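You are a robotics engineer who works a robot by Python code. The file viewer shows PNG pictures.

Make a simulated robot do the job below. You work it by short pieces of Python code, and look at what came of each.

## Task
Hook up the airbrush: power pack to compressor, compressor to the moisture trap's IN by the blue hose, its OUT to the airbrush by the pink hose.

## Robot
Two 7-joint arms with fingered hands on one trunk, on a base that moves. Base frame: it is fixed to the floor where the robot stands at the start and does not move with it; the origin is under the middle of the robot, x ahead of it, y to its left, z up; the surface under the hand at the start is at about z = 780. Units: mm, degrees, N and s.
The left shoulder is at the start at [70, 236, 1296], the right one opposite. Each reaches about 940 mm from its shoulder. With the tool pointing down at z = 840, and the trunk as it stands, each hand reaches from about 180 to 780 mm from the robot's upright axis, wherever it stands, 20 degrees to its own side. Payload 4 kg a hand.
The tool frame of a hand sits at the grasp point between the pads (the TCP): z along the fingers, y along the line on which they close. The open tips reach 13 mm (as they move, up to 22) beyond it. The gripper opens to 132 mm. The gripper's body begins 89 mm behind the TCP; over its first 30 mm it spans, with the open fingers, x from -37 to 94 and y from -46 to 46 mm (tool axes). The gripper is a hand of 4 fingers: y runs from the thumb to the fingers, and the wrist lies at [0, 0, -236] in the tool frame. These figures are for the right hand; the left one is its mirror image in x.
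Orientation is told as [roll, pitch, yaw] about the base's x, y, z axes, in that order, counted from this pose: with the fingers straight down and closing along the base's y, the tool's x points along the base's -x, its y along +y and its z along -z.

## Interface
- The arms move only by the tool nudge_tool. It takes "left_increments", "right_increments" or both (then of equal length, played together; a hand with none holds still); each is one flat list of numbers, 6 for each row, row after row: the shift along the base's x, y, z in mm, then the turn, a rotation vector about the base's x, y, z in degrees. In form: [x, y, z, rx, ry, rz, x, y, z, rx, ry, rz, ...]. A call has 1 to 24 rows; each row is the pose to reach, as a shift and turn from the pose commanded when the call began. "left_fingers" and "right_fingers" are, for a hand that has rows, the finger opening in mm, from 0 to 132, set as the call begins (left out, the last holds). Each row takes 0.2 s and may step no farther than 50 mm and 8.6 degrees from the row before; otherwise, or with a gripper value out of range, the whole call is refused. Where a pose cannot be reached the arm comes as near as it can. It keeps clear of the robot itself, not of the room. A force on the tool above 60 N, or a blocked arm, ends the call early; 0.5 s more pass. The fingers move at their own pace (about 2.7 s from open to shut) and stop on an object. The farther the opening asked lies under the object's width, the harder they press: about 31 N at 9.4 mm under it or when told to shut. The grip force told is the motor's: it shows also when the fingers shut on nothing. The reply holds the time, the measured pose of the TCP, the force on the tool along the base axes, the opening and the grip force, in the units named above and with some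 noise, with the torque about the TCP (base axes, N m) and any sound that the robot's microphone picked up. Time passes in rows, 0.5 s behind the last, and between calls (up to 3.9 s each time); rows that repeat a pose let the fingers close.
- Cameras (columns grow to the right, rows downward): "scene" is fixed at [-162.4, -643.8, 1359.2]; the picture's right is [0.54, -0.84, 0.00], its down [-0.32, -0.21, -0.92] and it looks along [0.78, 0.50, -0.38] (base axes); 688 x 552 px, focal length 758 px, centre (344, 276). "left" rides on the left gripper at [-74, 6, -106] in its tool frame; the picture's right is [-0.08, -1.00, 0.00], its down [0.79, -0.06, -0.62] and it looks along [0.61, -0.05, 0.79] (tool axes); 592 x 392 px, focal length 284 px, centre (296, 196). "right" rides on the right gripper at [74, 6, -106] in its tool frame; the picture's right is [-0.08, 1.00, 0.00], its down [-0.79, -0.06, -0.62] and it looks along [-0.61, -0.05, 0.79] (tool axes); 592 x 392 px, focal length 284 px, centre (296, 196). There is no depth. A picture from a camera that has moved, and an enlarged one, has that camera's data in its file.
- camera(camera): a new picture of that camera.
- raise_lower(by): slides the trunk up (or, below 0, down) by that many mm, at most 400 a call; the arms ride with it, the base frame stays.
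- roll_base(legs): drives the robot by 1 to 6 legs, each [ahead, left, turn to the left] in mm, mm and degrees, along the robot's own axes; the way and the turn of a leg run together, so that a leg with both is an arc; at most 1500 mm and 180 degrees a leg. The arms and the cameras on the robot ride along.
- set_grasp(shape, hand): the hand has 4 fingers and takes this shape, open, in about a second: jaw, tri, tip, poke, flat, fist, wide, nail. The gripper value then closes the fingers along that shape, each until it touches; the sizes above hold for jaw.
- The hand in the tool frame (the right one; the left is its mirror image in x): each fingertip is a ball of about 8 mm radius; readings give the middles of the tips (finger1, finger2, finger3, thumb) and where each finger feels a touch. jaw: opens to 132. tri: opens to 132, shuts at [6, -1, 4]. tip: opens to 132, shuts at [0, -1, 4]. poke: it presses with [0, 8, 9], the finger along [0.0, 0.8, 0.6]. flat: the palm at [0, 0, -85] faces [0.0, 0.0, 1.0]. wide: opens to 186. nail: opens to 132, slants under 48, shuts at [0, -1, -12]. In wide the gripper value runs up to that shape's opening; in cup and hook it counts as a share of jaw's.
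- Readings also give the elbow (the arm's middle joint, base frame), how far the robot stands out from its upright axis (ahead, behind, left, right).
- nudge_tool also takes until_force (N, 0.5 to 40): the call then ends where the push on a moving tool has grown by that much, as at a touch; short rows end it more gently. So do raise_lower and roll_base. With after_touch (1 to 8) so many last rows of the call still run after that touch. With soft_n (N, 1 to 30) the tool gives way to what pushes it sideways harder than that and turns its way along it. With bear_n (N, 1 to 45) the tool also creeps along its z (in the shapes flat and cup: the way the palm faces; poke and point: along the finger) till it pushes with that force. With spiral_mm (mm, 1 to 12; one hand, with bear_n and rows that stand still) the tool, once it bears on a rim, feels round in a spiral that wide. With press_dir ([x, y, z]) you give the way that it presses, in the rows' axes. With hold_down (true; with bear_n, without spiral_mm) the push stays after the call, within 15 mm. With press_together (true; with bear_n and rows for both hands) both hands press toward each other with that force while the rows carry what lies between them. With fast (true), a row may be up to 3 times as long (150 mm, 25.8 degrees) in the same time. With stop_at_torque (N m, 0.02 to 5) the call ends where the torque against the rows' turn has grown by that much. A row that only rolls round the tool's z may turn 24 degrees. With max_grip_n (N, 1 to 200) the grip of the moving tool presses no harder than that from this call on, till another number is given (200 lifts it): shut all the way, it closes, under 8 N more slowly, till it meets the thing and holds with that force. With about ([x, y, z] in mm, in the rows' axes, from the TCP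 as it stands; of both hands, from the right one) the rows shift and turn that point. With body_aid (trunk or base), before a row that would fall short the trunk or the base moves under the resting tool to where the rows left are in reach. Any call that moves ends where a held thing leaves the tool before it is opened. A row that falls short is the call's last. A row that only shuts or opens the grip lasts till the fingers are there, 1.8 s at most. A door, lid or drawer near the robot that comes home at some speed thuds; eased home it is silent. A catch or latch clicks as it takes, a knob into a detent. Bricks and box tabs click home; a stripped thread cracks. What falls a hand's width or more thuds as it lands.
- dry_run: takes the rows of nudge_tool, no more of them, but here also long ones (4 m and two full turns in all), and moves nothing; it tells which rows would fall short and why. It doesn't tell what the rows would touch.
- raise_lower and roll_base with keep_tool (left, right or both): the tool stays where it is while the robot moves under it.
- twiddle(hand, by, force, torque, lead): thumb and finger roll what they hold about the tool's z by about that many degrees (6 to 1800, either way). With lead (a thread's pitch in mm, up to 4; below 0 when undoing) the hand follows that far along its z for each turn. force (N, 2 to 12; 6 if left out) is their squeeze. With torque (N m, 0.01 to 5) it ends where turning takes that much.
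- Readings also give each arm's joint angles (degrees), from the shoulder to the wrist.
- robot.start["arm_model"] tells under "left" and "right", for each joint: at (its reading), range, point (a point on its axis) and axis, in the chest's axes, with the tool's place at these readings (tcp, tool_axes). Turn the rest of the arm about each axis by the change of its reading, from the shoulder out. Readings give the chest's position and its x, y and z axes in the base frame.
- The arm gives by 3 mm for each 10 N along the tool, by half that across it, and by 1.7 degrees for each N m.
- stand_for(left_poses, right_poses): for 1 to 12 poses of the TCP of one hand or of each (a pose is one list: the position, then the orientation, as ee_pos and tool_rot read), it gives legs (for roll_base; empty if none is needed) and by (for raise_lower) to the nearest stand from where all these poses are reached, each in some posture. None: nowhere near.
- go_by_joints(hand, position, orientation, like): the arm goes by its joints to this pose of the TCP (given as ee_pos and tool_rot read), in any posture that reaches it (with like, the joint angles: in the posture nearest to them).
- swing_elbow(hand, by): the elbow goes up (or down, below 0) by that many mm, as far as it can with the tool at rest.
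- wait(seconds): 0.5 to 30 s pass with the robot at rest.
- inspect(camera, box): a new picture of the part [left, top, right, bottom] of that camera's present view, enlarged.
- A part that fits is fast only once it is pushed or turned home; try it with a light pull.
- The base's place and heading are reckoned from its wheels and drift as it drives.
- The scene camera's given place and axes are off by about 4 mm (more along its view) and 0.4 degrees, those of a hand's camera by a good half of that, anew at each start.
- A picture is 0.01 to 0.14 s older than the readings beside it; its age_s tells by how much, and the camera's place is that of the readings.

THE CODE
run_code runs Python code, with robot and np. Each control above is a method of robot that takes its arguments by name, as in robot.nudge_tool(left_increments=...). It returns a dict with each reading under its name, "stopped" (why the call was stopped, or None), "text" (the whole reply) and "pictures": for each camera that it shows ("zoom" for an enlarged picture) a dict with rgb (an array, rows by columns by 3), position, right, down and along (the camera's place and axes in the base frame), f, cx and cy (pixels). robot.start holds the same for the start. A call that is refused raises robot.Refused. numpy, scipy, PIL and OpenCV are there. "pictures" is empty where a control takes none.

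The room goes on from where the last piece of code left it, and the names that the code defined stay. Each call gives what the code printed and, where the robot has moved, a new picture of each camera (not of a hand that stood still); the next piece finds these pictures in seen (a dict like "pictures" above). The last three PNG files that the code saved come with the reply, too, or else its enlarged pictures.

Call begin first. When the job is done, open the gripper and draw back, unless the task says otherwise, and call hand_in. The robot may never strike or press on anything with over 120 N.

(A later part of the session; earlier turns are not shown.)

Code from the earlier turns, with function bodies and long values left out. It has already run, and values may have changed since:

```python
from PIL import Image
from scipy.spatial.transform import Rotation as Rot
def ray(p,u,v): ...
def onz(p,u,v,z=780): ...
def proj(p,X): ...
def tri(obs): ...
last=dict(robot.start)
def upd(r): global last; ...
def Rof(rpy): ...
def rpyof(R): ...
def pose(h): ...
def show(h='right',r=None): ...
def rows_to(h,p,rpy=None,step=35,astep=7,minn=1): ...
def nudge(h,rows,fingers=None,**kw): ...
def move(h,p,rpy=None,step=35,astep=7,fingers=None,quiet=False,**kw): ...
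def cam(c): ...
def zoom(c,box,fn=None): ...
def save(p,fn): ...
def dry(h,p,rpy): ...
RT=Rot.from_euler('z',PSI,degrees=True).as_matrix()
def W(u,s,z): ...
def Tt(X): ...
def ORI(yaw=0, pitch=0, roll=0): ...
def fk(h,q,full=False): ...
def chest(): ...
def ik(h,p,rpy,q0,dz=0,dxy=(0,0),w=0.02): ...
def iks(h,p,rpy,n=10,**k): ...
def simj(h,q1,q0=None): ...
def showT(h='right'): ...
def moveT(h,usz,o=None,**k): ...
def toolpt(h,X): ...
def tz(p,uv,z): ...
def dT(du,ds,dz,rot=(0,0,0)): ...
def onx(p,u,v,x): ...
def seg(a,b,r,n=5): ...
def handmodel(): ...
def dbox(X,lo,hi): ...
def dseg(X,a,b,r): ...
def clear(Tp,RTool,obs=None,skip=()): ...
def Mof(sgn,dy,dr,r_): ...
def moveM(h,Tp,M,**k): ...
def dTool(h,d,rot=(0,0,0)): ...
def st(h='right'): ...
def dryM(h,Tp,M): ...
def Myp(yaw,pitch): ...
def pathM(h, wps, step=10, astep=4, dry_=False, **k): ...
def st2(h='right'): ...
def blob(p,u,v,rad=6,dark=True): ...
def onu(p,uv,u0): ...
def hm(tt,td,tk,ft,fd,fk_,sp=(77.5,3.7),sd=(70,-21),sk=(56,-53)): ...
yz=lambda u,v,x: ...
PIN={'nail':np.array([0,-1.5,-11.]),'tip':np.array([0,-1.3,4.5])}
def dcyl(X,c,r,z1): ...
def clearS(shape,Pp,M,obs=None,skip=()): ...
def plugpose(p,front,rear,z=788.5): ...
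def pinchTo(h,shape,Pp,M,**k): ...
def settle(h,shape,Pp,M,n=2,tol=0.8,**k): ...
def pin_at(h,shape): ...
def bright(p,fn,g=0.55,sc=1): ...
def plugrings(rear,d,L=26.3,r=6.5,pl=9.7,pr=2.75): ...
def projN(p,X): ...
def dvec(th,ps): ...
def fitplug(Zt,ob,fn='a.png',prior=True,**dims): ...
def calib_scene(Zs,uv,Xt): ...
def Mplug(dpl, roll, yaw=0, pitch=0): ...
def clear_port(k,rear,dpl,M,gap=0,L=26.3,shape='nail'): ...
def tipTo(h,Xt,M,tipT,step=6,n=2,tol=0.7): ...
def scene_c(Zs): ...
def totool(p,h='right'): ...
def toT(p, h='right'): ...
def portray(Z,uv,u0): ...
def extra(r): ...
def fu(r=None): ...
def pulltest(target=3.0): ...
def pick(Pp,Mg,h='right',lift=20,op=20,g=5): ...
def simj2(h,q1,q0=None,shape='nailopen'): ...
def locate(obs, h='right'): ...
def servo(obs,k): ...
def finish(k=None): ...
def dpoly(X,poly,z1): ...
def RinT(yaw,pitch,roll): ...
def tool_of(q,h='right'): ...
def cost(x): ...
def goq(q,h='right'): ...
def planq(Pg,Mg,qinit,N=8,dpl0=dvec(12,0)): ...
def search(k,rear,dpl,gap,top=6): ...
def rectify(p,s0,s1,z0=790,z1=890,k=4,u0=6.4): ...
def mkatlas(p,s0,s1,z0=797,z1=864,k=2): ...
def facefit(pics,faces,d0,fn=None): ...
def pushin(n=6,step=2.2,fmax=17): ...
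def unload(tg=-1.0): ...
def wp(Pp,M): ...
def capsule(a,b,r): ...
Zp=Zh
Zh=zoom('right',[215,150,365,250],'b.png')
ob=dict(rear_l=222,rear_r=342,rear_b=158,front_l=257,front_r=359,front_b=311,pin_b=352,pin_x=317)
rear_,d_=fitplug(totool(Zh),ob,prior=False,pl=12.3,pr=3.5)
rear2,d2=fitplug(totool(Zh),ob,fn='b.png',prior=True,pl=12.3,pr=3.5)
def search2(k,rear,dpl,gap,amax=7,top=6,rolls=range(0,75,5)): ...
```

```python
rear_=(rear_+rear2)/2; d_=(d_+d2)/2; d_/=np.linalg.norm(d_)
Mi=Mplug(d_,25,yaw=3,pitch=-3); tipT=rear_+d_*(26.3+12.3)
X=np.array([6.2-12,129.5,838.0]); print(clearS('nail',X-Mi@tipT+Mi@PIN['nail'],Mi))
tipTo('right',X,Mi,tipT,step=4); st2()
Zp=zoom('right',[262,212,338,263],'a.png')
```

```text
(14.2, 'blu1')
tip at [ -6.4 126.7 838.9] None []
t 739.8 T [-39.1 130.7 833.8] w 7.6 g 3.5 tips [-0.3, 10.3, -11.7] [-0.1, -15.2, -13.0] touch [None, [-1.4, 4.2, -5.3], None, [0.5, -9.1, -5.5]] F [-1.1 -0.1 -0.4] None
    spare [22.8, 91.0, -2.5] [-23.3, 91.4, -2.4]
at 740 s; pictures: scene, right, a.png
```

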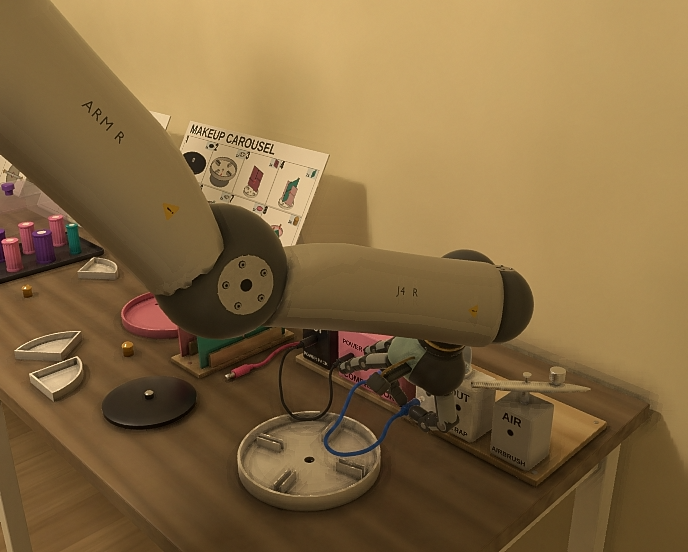

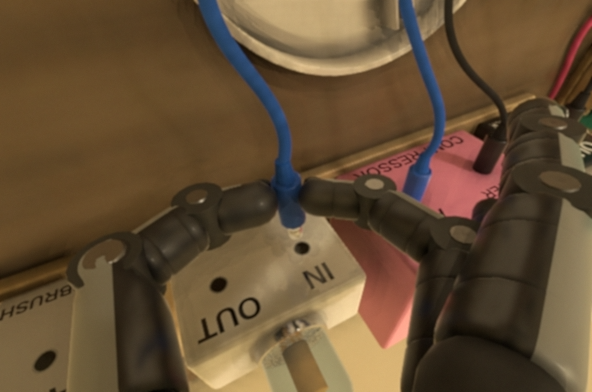

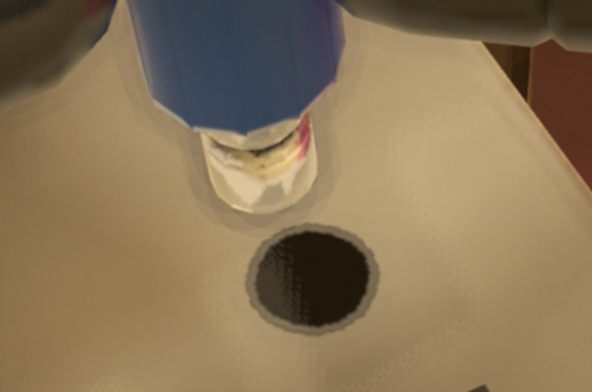

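```python
P,R=pose('right'); tipnow=Tt(P+R@tipT); print('tip model',tipnow)
print('ring on face',portray(Zp,(314,279),6.2))
for u0 in (-10,-8,-6.4,-4): print(u0,'pin end ray',portray(Zp,(262,166),u0))
o,d=ray(toT(Zp),314,279); print(o,d/np.linalg.norm(d), Zp['f'])
rngd=np.linalg.norm(portray(Zp,(314,279),6.2)-o); print('ring range',rngd,'outer dia',133*rngd/Zp['f'],'pin range',np.linalg.norm(tipnow-o),'pin dia',114*np.linalg.norm(tipnow-o)/Zp['f'])
r=nudge('right',[[0]*6]*4); st(); print(RT.T@np.array(r['right_ft_torque']))
```

```text
tip model [ -6.4 126.7 838.9]
ring on face [  6.2 129.8 839.7]
-10 pin end ray [-10.  126.1 840.1]
-8 pin end ray [ -8.  126.7 838.7]
-6.4 pin end ray [ -6.4 127.2 837.6]
-4 pin end ray [ -4.  127.9 835.9]
[-126.2   92.1  921.5] [ 0.8  0.2 -0.5] 2183.6
ring range 160.1189319707676 outer dia 9.752618589536587 pin range 149.5446334543038 pin dia 7.807331110913461
t 741.0 T [-39.2 130.8 833.8] w 7.6 g 2.7 tips [-0.3, 10.3, -11.7] [-0.1, -15.2, -13.0] touch [None, [-1.3, 4.3, -5.9], None, [0.9, -7.8, -4.8]] F [ 0.  -0.2 -0.3] None
[ 0. -0.  0.]
at 741 s; pictures: scene
```

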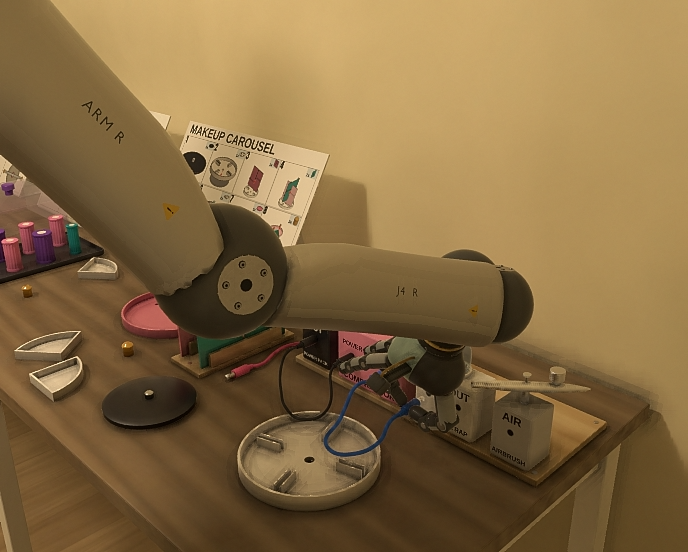

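```python
def go(du,ds,dz,n=3,**k):
    p0=Tt(pose('right')[0]); tg=p0+[du,ds,dz]
    r=nudge('right',[dT(du*(i+1)/n,ds*(i+1)/n,dz*(i+1)/n) for i in range(n)]+[dT(du,ds,dz)]*2,**k)
    print('moved',Tt(pose('right')[0])-p0,'F',fu(),r['stopped']); extra(r); return r
go(9,3.3,0,until_force=2.5)
Zp=zoom('right',[262,212,338,263],'a.png'); P,R=pose('right'); print(Tt(P+R@tipT))
```

```text
moved [ 9.2  3.8 -1. ] F [0.1 0.3 0.1] None
[  2.8 130.6 837.9]
at 742 s; pictures: scene, right, a.png
```

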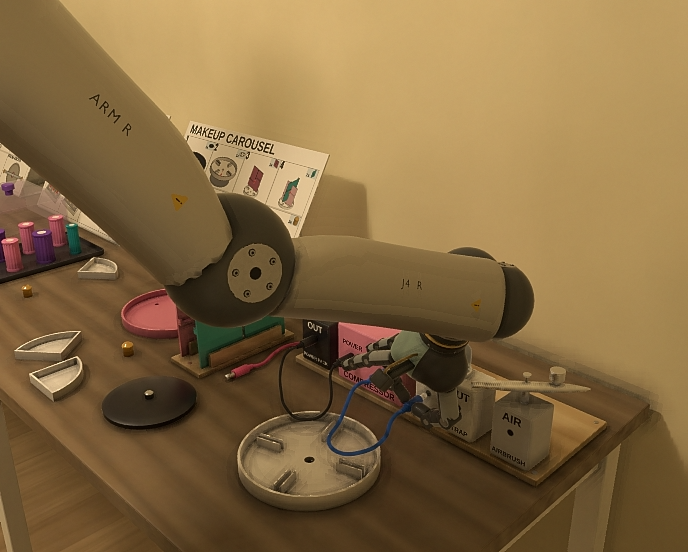

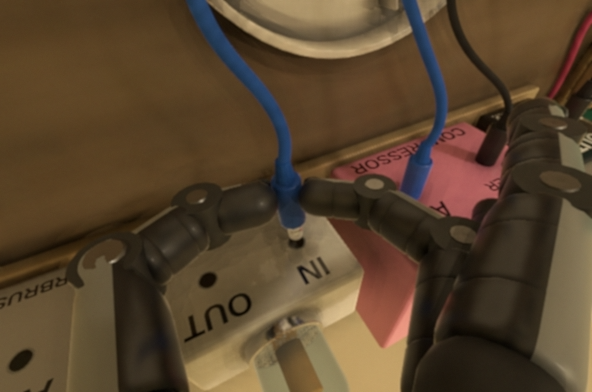

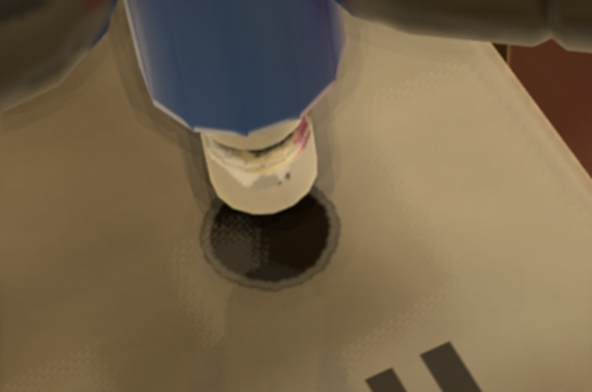

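```python
for u0 in (6.2,8,10): print(u0,'ring',portray(Zp,(270,234),u0))
for u0 in (0,1.4,2.8): print(u0,'pin',portray(Zp,(262,167),u0))
go(4,0,0,until_force=2.0)
Zp=zoom('right',[262,212,338,263],'a.png'); P,R=pose('right'); print(Tt(P+R@tipT))
```

```text
6.2 ring [  6.2 130.1 839.7]
8 ring [  8.  130.6 838.5]
10 ring [ 10.  131.2 837.2]
0 pin [  0.  130.3 838.6]
1.4 pin [  1.4 130.7 837.7]
2.8 pin [  2.8 131.1 836.7]
moved [ 4.9  0.9 -0.1] F [-0.6 -0.4 -0.3] None
[  7.7 131.5 837.8]
at 743 s; pictures: scene, right, a.png
```

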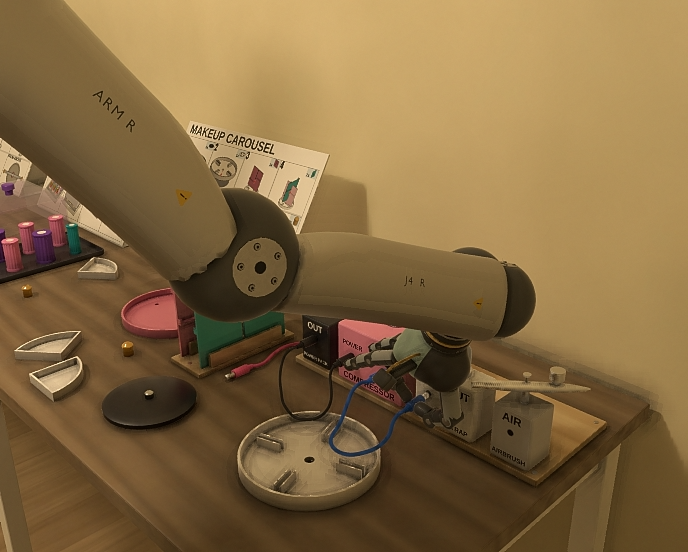

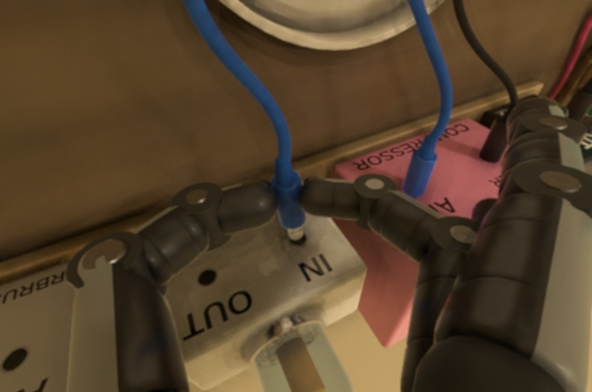

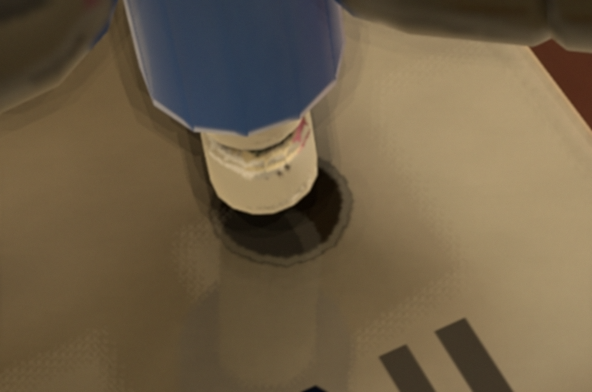

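```python
go(3,1.0,0.5,until_force=2.0)
Zp=zoom('right',[262,212,338,263],'a.png'); P,R=pose('right'); print(Tt(P+R@tipT))
```

```text
moved [ 2.3 -0.3 -0.3] F [ 0.2 -0.5 -0.1] None
[ 10.  131.2 837.5]
at 745 s; pictures: scene, a.png
```

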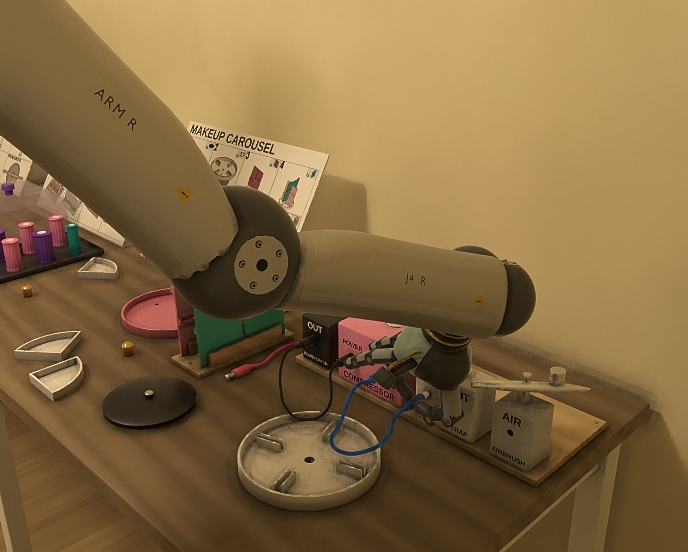

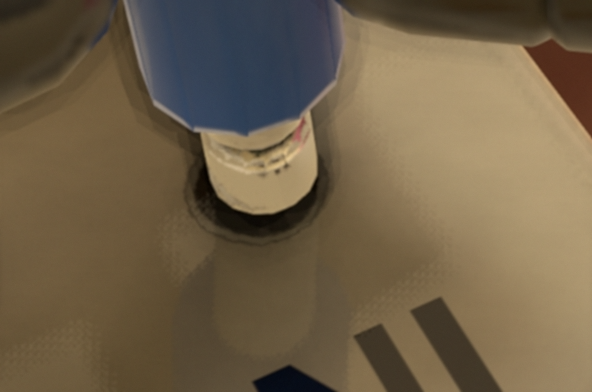

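```python
go(5,0,0,n=5,until_force=1.8); st2()
Zp=zoom('right',[262,212,338,263],'a.png'); P,R=pose('right'); print(Tt(P+R@tipT), clearS('nail',pin_at('right','nail'),RT.T@R))
```

```text
moved [ 4.4 -0.8  0.3] F [-1.1  0.1 -0.1] None
t 746.6 T [-18.3 134.4 832.7] w 6.8 g 3.1 tips [-0.3, 10.3, -11.7] [-0.1, -15.2, -13.0] touch [None, [-3.6, 5.5, -4.6], None, [5.8, -7.7, -4.9]] F [-1.1  0.1 -0.1] None
    spare [22.8, 91.0, -2.5] [-23.3, 91.4, -2.4]
[ 14.4 130.4 837.8] (-3.4, 'comp')
at 747 s; pictures: scene, right, a.png
```

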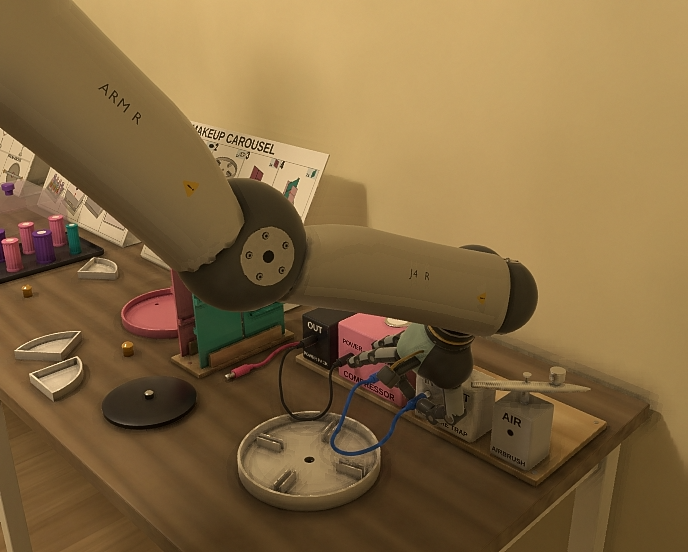

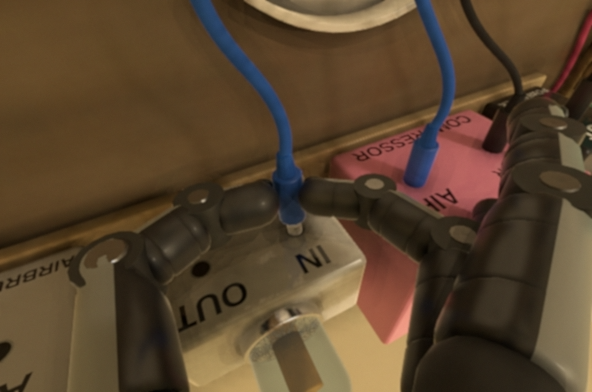

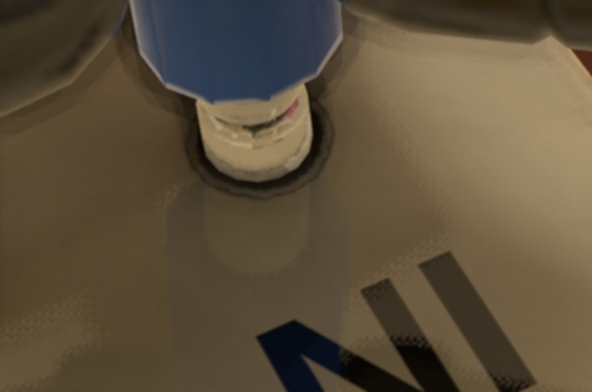

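```python
Zh=zoom('right',[215,150,365,250],'b.png')
Image.fromarray((255*(Zh['rgb']/255.)**0.5).astype(np.uint8)).save('b.png')
Zs=zoom('scene',[330,320,490,450],'a.png')
```

```text
at 747 s; pictures: b.png, a.png
```

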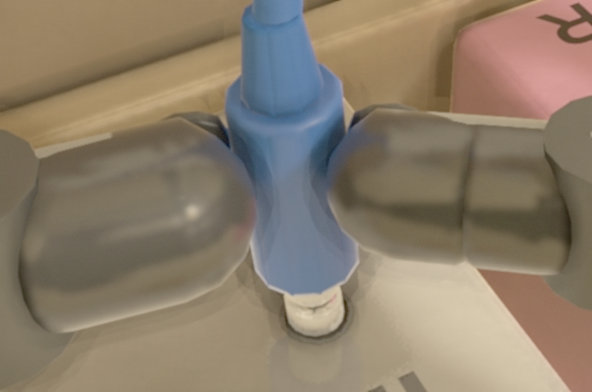

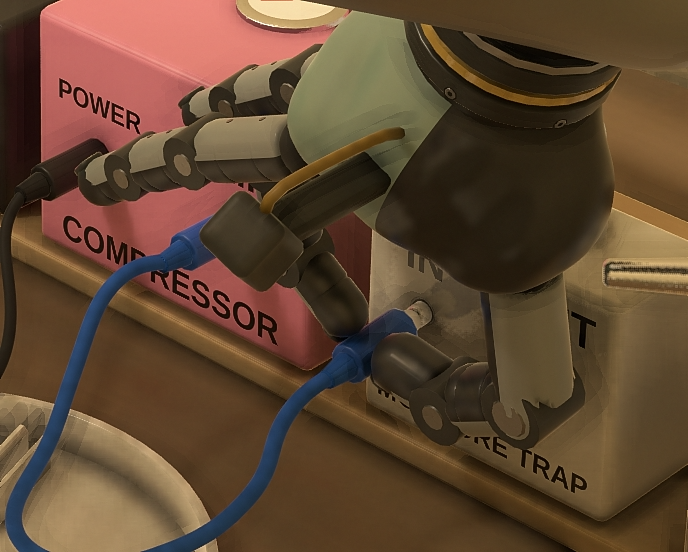

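```python
ob=dict(rear_l=226,rear_r=344,rear_b=128,front_l=252,front_r=359,front_b=294,pin_b=336,pin_x=315)
rear_,d_=fitplug(totool(Zh),ob,prior=False,pl=12.3,pr=3.5)
P,R=pose('right'); M0=RT.T@R; tipT=rear_+d_*38.6; X0=Tt(P+R@tipT); print('tip',X0,'dir',M0@d_)
OFF=np.array([0,0,0.])
c0=clearS('nail',pin_at('right','nail'),M0); print(c0)
for ro in (20,25,30,35,45,50,55,60):
    print(ro,[clearS('nail',X0-Mplug(d_,ro,yaw=y_,pitch=p_)@(tipT-PIN['nail']),Mplug(d_,ro,yaw=y_,pitch=p_)) for y_,p_ in ((0,0),(3,-3),(6,0),(6,-6),(0,-6),(-4,-4))])
```

```text
rear [ 7.6 -3.1 -4.4] theta 3.7 psi 0.1 axis at x=0 [ 0.  -3.1 -3.9] res [-0.6  0.1 -0.9  2.5 -0.7  2.6 -1.7 -1.4]
tip [ 12.2 130.3 837.2] dir [1.  0.  0.1]
(-3.4, 'comp')
20 [(-7.6, 'comp'), (-1.9, 'comp'), (-1.4, 'brush'), (3.5, 'brush'), (-4.3, 'comp'), (-10.5, 'comp')]
25 [(-7.4, 'comp'), (-1.9, 'comp'), (-3.2, 'brush'), (1.6, 'brush'), (-3.6, 'comp'), (-9.9, 'comp')]
30 [(-6.6, 'comp'), (-1.0, 'comp'), (-5.1, 'brush'), (-2.2, 'brush'), (-3.0, 'comp'), (-9.3, 'comp')]
35 [(-6.6, 'comp'), (-7.1, 'brush'), (-7.1, 'brush'), (-8.3, 'brush'), (-4.9, 'brush'), (-8.6, 'comp')]
45 [(-12.9, 'brush'), (-14.0, 'brush'), (-18.8, 'brush'), (-15.1, 'brush'), (-8.9, 'brush'), (-6.5, 'brush')]
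50 [(-10.9, 'brush'), (-11.9, 'brush'), (-17.8, 'brush'), (-12.8, 'brush'), (-7.6, 'brush'), (-4.9, 'brush')]
55 [(-13.5, 'brush'), (-14.5, 'brush'), (-16.8, 'brush'), (-15.6, 'brush'), (-10.7, 'brush'), (-8.1, 'brush')]
60 [(-14.3, 'brush'), (-15.3, 'brush'), (-20.7, 'brush'), (-16.3, 'brush'), (-10.0, 'brush'), (-7.6, 'brush')]
at 747 s; pictures: a.png
```

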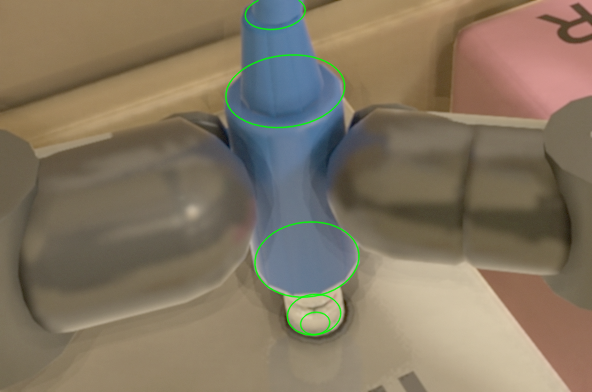

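```python
def turnAbout(M1,pt,shift=(0,0,0),astep=2.0,hold=2,**k):
    # turn tool to M1 about tool-frame point pt (kept in place), plus shift in T
    P,R=pose('right'); M0=RT.T@R; rv=Rot.from_matrix(M1@M0.T).as_rotvec(degrees=True); n=int(max(2,np.ceil(np.linalg.norm(rv)/astep))); rows=[]
    for i in range(1,n+1):
        Mi_=Rot.from_rotvec(rv*i/n,degrees=True).as_matrix()@M0; d=M0@pt-Mi_@pt+np.array(shift)*i/n; rows.append(dT(*d,rot=rv*i/n))
    X0=Tt(P+R@pt); r=nudge('right',(rows+[rows[-1]]*hold)[:24],**k); P,R=pose('right'); print('pivot moved',Tt(P+R@pt)-X0,'F',fu(),r['stopped']); extra(r); return r
print(np.degrees(np.arcsin((M0@d_)[1:])))
r=nudge('right',[[0]*6]*3,fingers=0,max_grip_n=16); st2()
turnAbout(Mplug(d_,22,yaw=4.5,pitch=-6),tipT,until_force=4); st2()
Zp=zoom('right',[262,205,338,256],'a.png')
```

```text
[0.8 4.4]
t 747.7 T [-18.3 134.2 832.8] w 5.9 g 7.0 tips [-0.4, 9.9, -10.2] [0.1, -14.1, -11.8] touch [None, [-0.7, 5.3, -3.1], None, [2.5, -7.9, -2.7]] F [-1.5  0.2  0.3] None
    spare [22.4, 80.0, 3.1] [-22.8, 77.6, 2.6]
pivot moved [ 0.4  1.2 -1.1] F [-1.6 -0.5 -0.2] None
t 748.8 T [-17.9 133.3 830.7] w 5.0 g 7.4 tips [-0.4, 9.9, -10.2] [0.1, -14.1, -11.8] touch [None, [-0.4, 5.2, -2.1], None, [-0.3, -8.3, -3.1]] F [-1.6 -0.5 -0.2] None
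    spare [22.7, 78.0, 4.0] [-22.8, 78.5, 4.2]
at 749 s; pictures: scene, right, a.png
```

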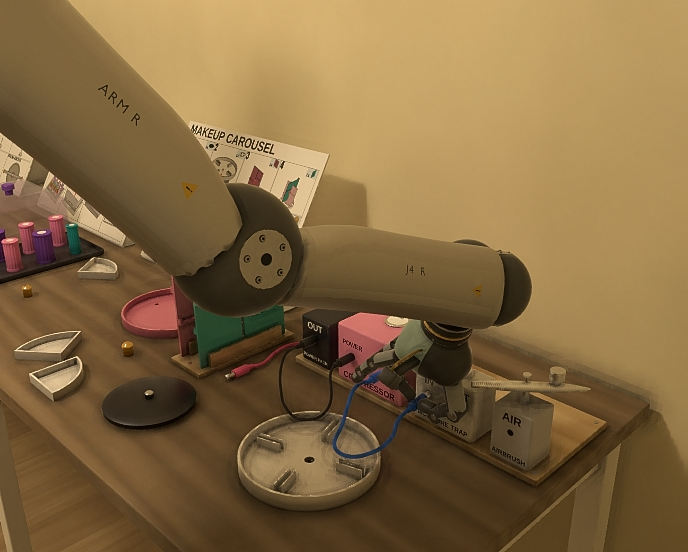

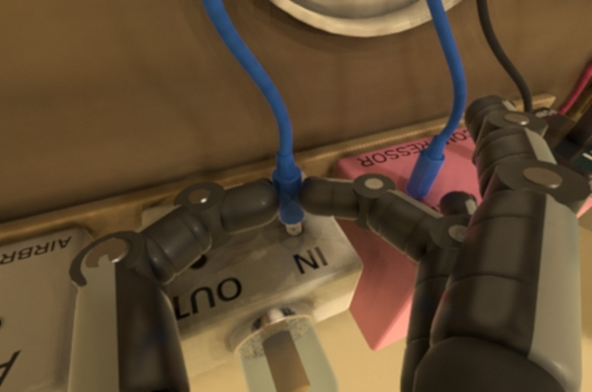

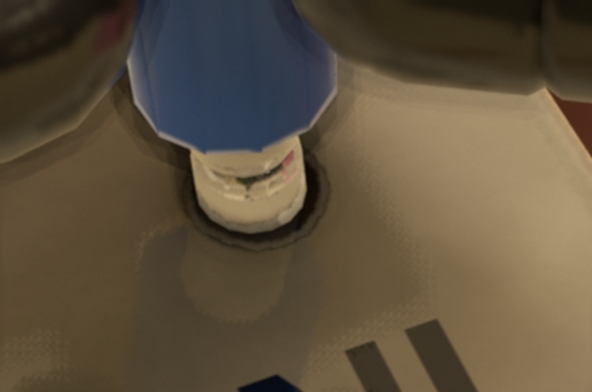

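```python
go(-1.2,0,0,n=2)
turnAbout(Mplug(d_,22,yaw=3.5,pitch=-4),tipT,shift=(0,0.3,0.7),until_force=4)
Zp0=zoom('right',[262,205,338,256],'a.png'); st2()
```

```text
moved [-1.2  0.4  1. ] F [ 0.  -0.9 -0.4] None
pivot moved [ 1.5 -0.9  0. ] F [-0.5 -1.8 -1.1] None
t 751.0 T [-17.8 133.2 832.6] w 4.9 g 16.4 tips [-0.4, 9.9, -10.2] [0.1, -14.1, -11.8] touch [None, [1.7, 4.7, -2.8], None, [-3.0, -8.3, -3.5]] F [-0.5 -1.8 -1.1] None
    spare [22.7, 78.0, 4.0] [-22.8, 78.5, 4.2]
at 751 s; pictures: scene, a.png
```

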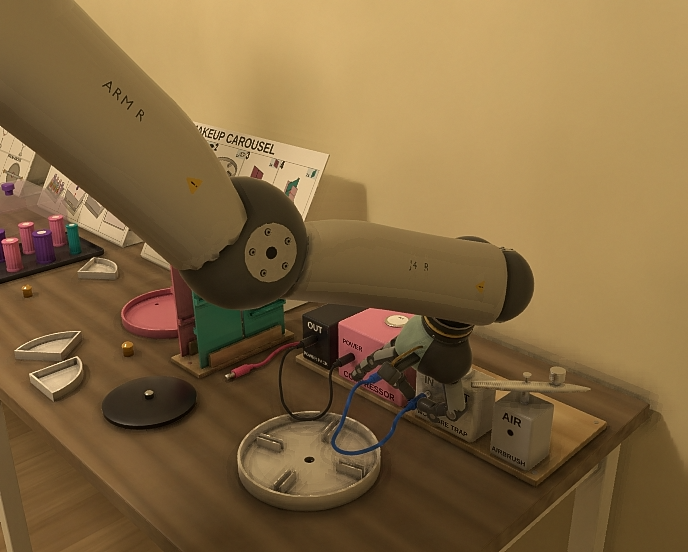

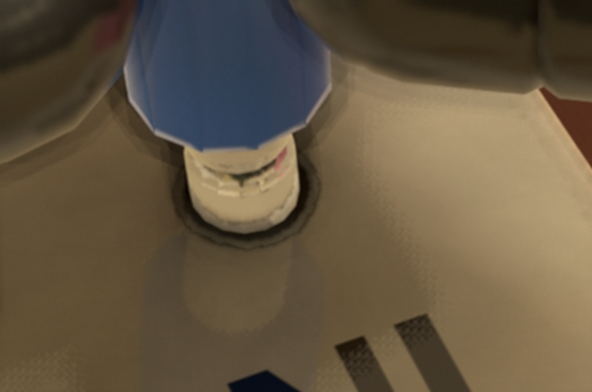

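```python
for i in range(3):
    f=fu(); cy=np.clip(f[1:]*0.25,-0.6,0.6)
    go(1.6,*cy,n=2,until_force=6); t_=last.get('right_touch'); print('   ',t_,last['right_grip_force'],last['right_gripper_width'],np.round(RT.T@np.array(last['right_ft_torque']),2).tolist())
    if not t_ or t_[0] or t_[2] or fu()[0]<-7: break
Zp=zoom('right',[262,205,338,256],'a.png'); Zs=zoom('scene',[330,320,490,450],'b.png')
```

```text
moved [-0.7  0.1 -0.4] F [-1.6 -0.7 -0.2] None
    [None, [-0.2, 5.0, -3.9], None, [-0.3, -7.9, -2.8]] 7.7 4.5 [0.0, -0.05, -0.01]
moved [ 2.9 -0.8  0.1] F [-3.2 -0.   0. ] None
    [None, [0.1, 5.9, -3.1], None, [1.2, -7.5, -3.3]] 15.8 5.1 [0.02, -0.05, -0.03]
moved [ 1.5  1.  -0.6] F [-4.7 -0.1  0.6] None
    [None, [0.0, 5.6, -2.9], None, [1.1, -8.3, -4.2]] 16.0 5.0 [0.04, 0.01, 0.02]
at 754 s; pictures: scene, right, a.png, b.png
```

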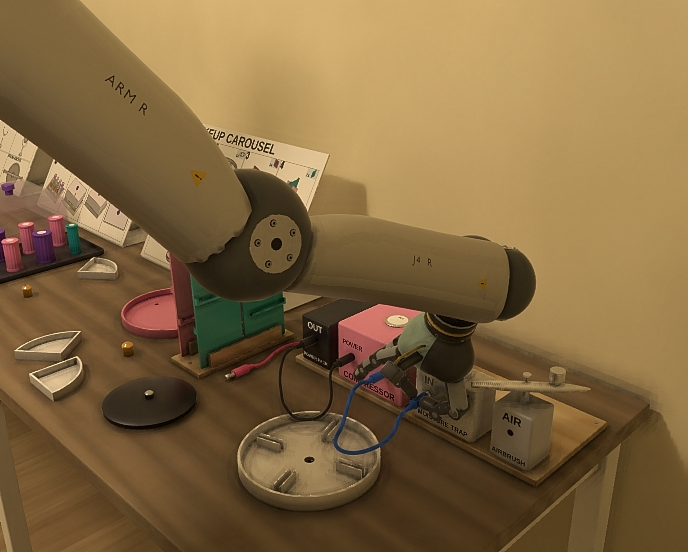

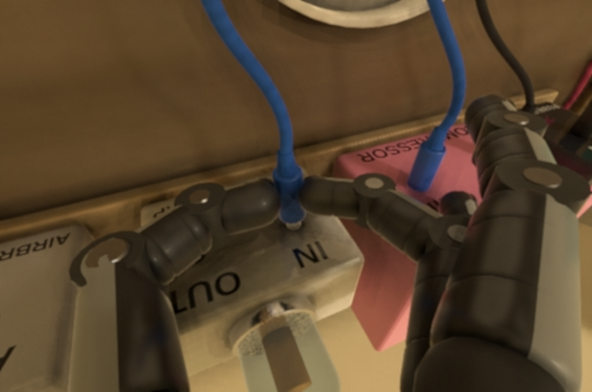

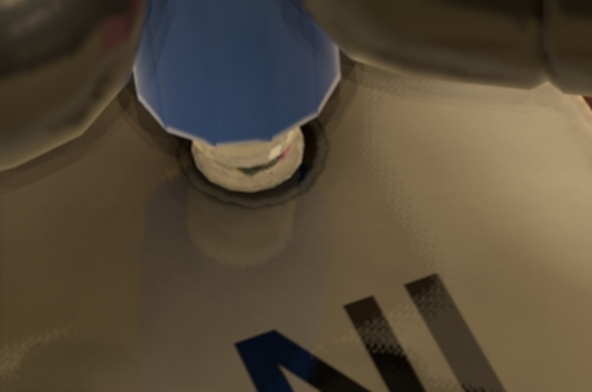

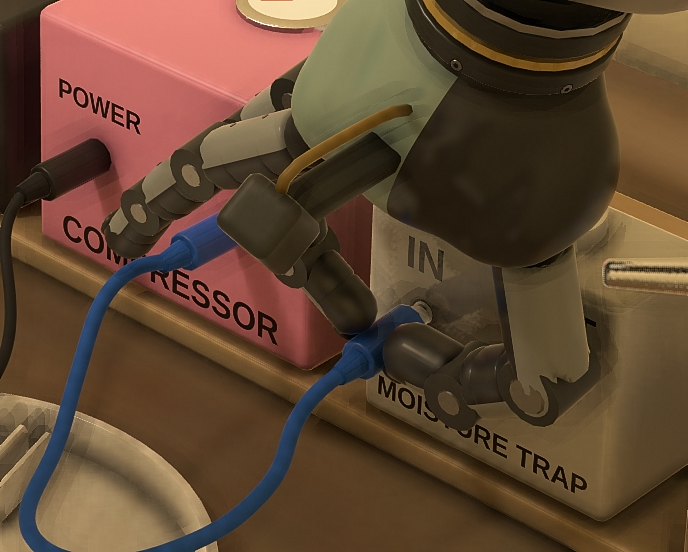

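```python
for i in range(2):
    f=fu(); cy=np.clip(f[1:]*0.25,-0.6,0.6)
    go(1.4,*cy,n=2,until_force=5); t_=last.get('right_touch'); print('   ',t_,last['right_grip_force'],last['right_gripper_width'],np.round(RT.T@np.array(last['right_ft_torque']),2).tolist())
    if not t_ or t_[0] or t_[2] or fu()[0]<-8: break
Zp=zoom('right',[262,205,338,256],'a.png'); Zs=zoom('scene',[330,320,490,450],'b.png')
```

```text
moved [0.2 0.1 0.2] F [-3.7 -0.8 -0.5] None
    [None, [0.9, 5.4, -2.9], None, [-0.3, -8.3, -4.0]] 16.0 4.9 [0.02, -0.02, 0.01]
moved [ 1.  -1.5  0.4] F [-5.5 -0.3  0.1] None
    [None, [1.9, 5.6, -2.9], None, [-0.2, -7.9, -4.3]] 16.3 4.9 [0.0, 0.0, -0.03]
at 756 s; pictures: scene, a.png, b.png
```

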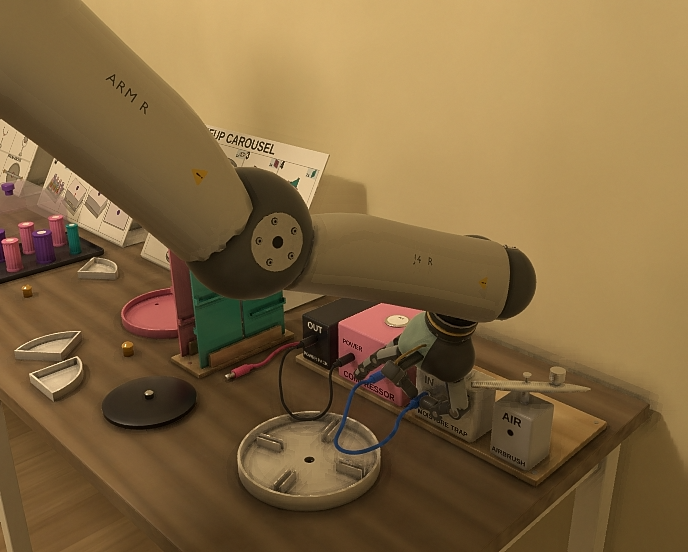

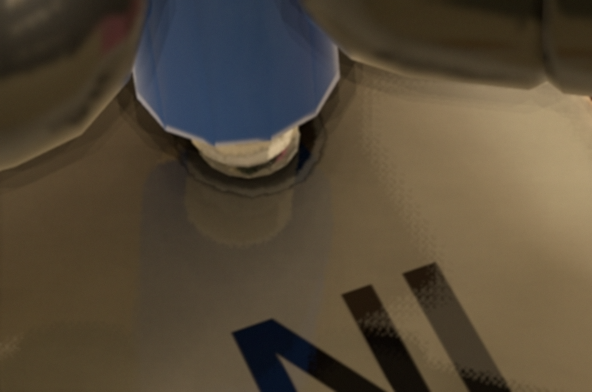

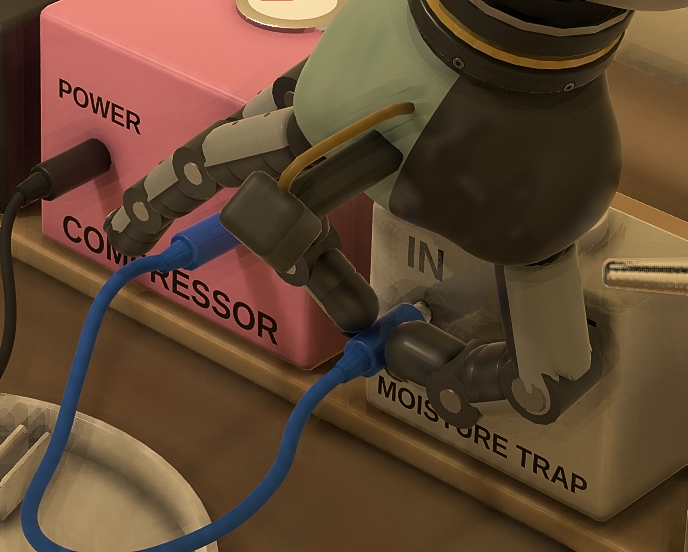

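```python
unload()
P,R=pose('right'); M0=RT.T@R; pin0=pin_at('right','nail'); ax0=Tt(P+R@np.array([0,-2.5,-3.5])); print('pinch',pin0,'plug axis pt',ax0)
r=nudge('right',[[0]*6]*4,fingers=22,max_grip_n=200); st2()
Zh=zoom('right',[215,150,365,250],'a.png')
for th in (26,32,38):
    print(th,[(ro,clearS('nail',np.array([-12.5,128.2,837.9]),RinT(0,-th,ro)),clearS('nailopen',np.array([-18.5,128.2,837.9]),RinT(0,-th,ro))[0]) for ro in (40,45,50,55,60)])
```

```text
unloaded [ 2.2  0.9 -0.6] [-12.9 133.8 832.1]
pinch [-14.  128.2 841.6] plug axis pt [-13.1 130.2 834.4]
t 759.9 T [-15.3 133.6 833.4] w 22.4 g 0.2 tips [0.3, 19.3, -10.6] [0.0, -20.2, -11.6] touch None F [ 0.7  0.3 -0.1] None
    spare [22.5, 100.4, -9.9] [-23.0, 102.9, -11.7]
26 [(40, (-8.0, 'comp'), 15.2), (45, (-2.8, 'comp'), 13.7), (50, (2.1, 'comp'), 11.2), (55, (6.5, 'comp'), 9.0), (60, (5.3, 'brush'), 7.1)]
32 [(40, (-5.8, 'comp'), 16.2), (45, (-0.7, 'comp'), 14.1), (50, (3.9, 'comp'), 11.7), (55, (8.2, 'comp'), 9.6), (60, (7.1, 'board'), 6.7)]
38 [(40, (-3.6, 'comp'), 16.8), (45, (1.3, 'comp'), 14.5), (50, (5.8, 'comp'), 12.2), (55, (9.4, 'board'), 10.2), (60, (6.9, 'table'), 5.3)]
at 760 s; pictures: scene, right, a.png
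```

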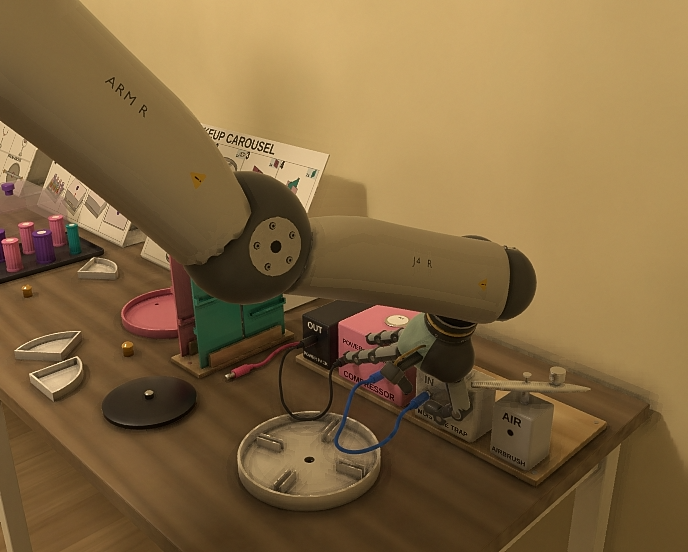

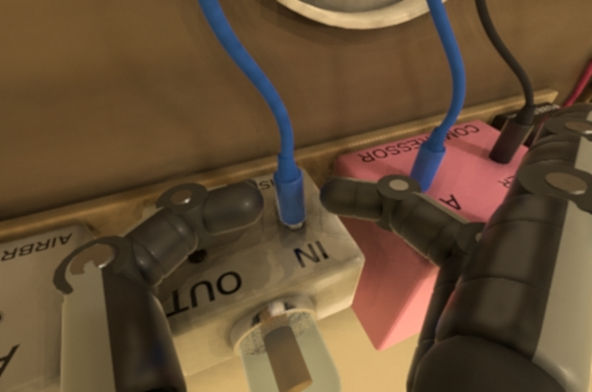

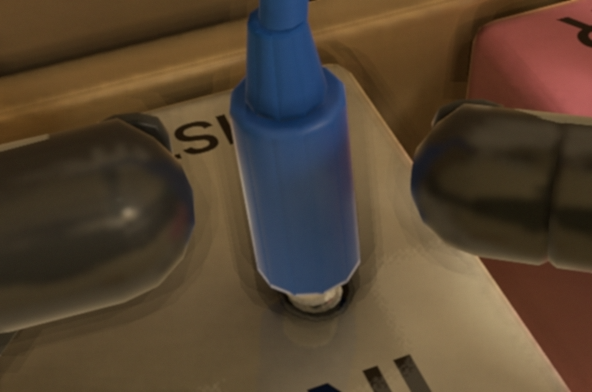

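```python
ob=dict(rear_l=231,rear_r=346,rear_b=127,front_l=255,front_r=361,front_b=295)
rear_,d_=fitplug(totool(Zh),ob,fn='b.png',prior=False,pl=12.3,pr=3.5); P,R=pose('right'); rT=Tt(P+R@rear_); print('rear T',rT,'dir',RT.T@R@d_)
Mi=RinT(0,-28,55)
Pc=np.array([-20,130.2,837.0])
wps=[wp(Pc+[-2,-1,3],RinT(3,-25,24)),wp(Pc+[-2,0,1],RinT(0,-28,40)),wp(Pc,Mi)]
for T_,M in wps: print(clearS('nailopen',T_+M@PIN['nail']-[2,0,0],M))
pathM('right',wps,dry_=True)
r=pathM('right',wps,step=3,astep=3,until_force=3); st2(); print(pin_at('right','nail'))
Zh=zoom('right',[215,150,365,250],'a.png')
```

```text
rear [ 6.6 -2.9 -3. ] theta 3.4 psi -0.3 axis at x=0 [ 0.  -2.9 -2.6] res [-1.1  1.1 -0.1  1.7 -1.7  0.1]
rear T [-21.9 129.6 834.2] dir [1.  0.1 0.1]
(7.3, 'comp')
(19.9, 'board')
(11.2, 'board')
15 every row is in reach
end err [ 1.7 -0.9 -0.2] []
t 764.5 T [-13.1 138.1 832.5] w 22.4 g 0.1 tips [0.3, 19.3, -10.6] [0.0, -20.2, -11.6] touch None F [-0.3  0.3 -0.5] None
    spare [22.7, 101.3, -11.3] [-22.8, 104.0, -13.1]
[-18.3 129.3 836.9]
at 765 s; pictures: scene, right, b.png, a.png
```

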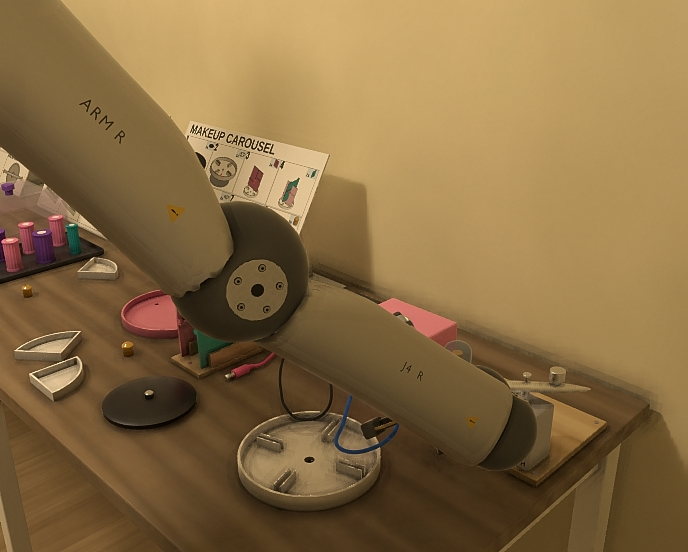

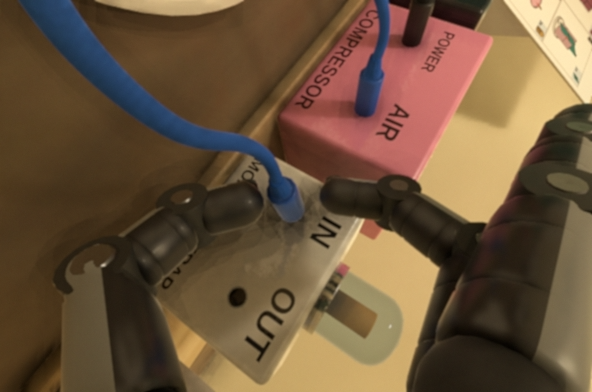

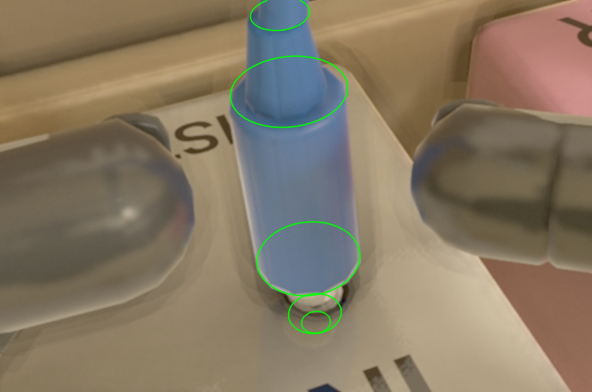

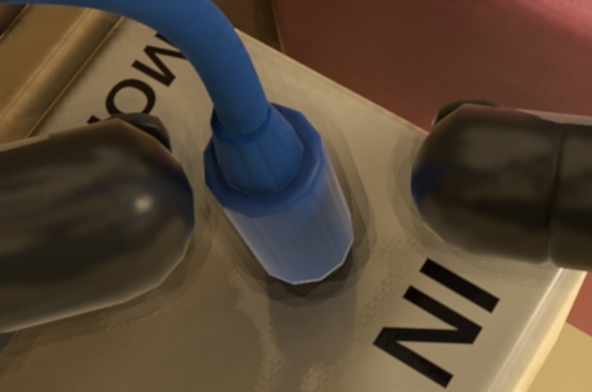

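```python
ob=dict(rear_l=204,rear_r=324,rear_b=215,front_l=253,front_r=353,front_b=283)
rear_,d_=fitplug(totool(Zh),ob,fn='b.png',prior=False,pl=12.3,pr=3.5); P,R=pose('right'); rT=Tt(P+R@rear_); dT_=RT.T@R@d_; print('rear T',rT,'dir',np.round(dT_,3).tolist(),'front',rT+26.3*dT_)
```

```text
rear [  3.6  -5.6 -11.1] theta 30.7 psi 4.3 axis at x=0 [ 0.  -5.3 -9. ] res [ 0. -0.  0. -0.  0. -0.]
rear T [-21.5 128.2 832.6] dir [0.996, 0.08, 0.035] front [  4.7 130.3 833.5]
at 765 s; pictures: b.png
```

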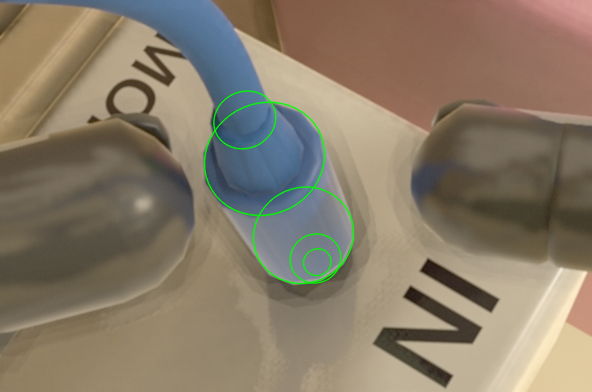

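```python
def centre(rear,d,back=6.5,y0=-1.0,z0=-11.0):
    g=rear+d*back-np.array([0,y0,z0]); P,R=pose('right'); gT=RT.T@R@g; print('shift T',gT); return go(*gT,n=3,until_force=3)
centre(rear_,d_); st()
Zh=zoom('right',[215,150,365,250],'a.png')
```

```text
shift T [ 3.2 -0.8 -4.5]
moved [ 1.8 -1.4 -5.1] F [ 0.3 -0.  -0.2] None
t 765.7 T [-11.3 136.6 827.4] w 22.4 g 0.0 tips [0.3, 19.3, -10.6] [0.0, -20.2, -11.6] touch None F [ 0.3 -0.  -0.2] None
at 766 s; pictures: scene, right, a.png
```

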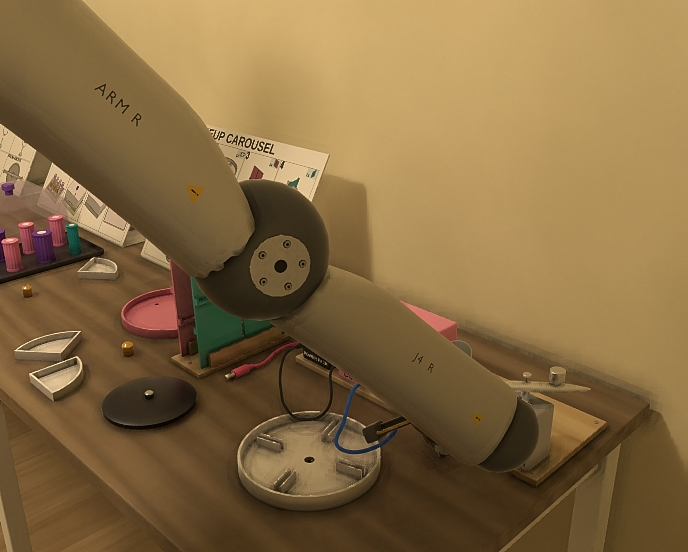

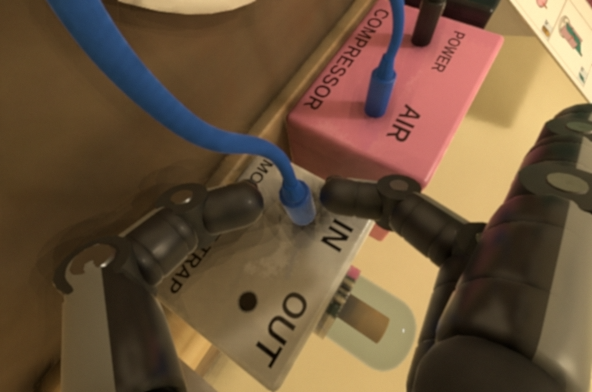

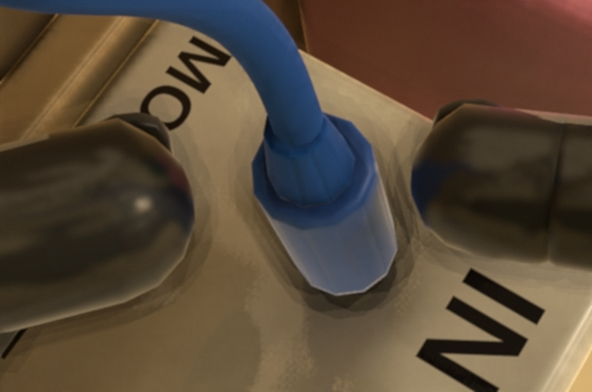

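```python
ob=dict(rear_l=252,rear_r=375,rear_b=228,front_l=296,front_r=398,front_b=296)
rear_,d_=fitplug(totool(Zh),ob,fn='b.png',prior=False,pl=12.3,pr=3.5); P,R=pose('right'); rT=Tt(P+R@rear_); dT_=RT.T@R@d_; print('rear T',rT,'dir',np.round(dT_,3).tolist(),'front',rT+26.3*dT_)
centre(rear_,d_,back=7.0); print(pin_at('right','nail'))
Zh=zoom('right',[215,150,365,250],'a.png')
```

```text
rear [  3.6  -0.3 -13.7] theta 30.3 psi 5.0 axis at x=0 [ -0.    0.  -11.6] res [ 0.1 -0.1  0.  -0.1  0.1 -0. ]
rear T [-20.9 128.  833.1] dir [0.995, 0.082, 0.048] front [  5.3 130.1 834.4]
shift T [2.5 0.4 1.3]
moved [ 2.3  1.2 -0.4] F [0.2 0.1 0.2] None
[-14.1 129.1 831.4]
at 767 s; pictures: scene, right, b.png, a.png
```

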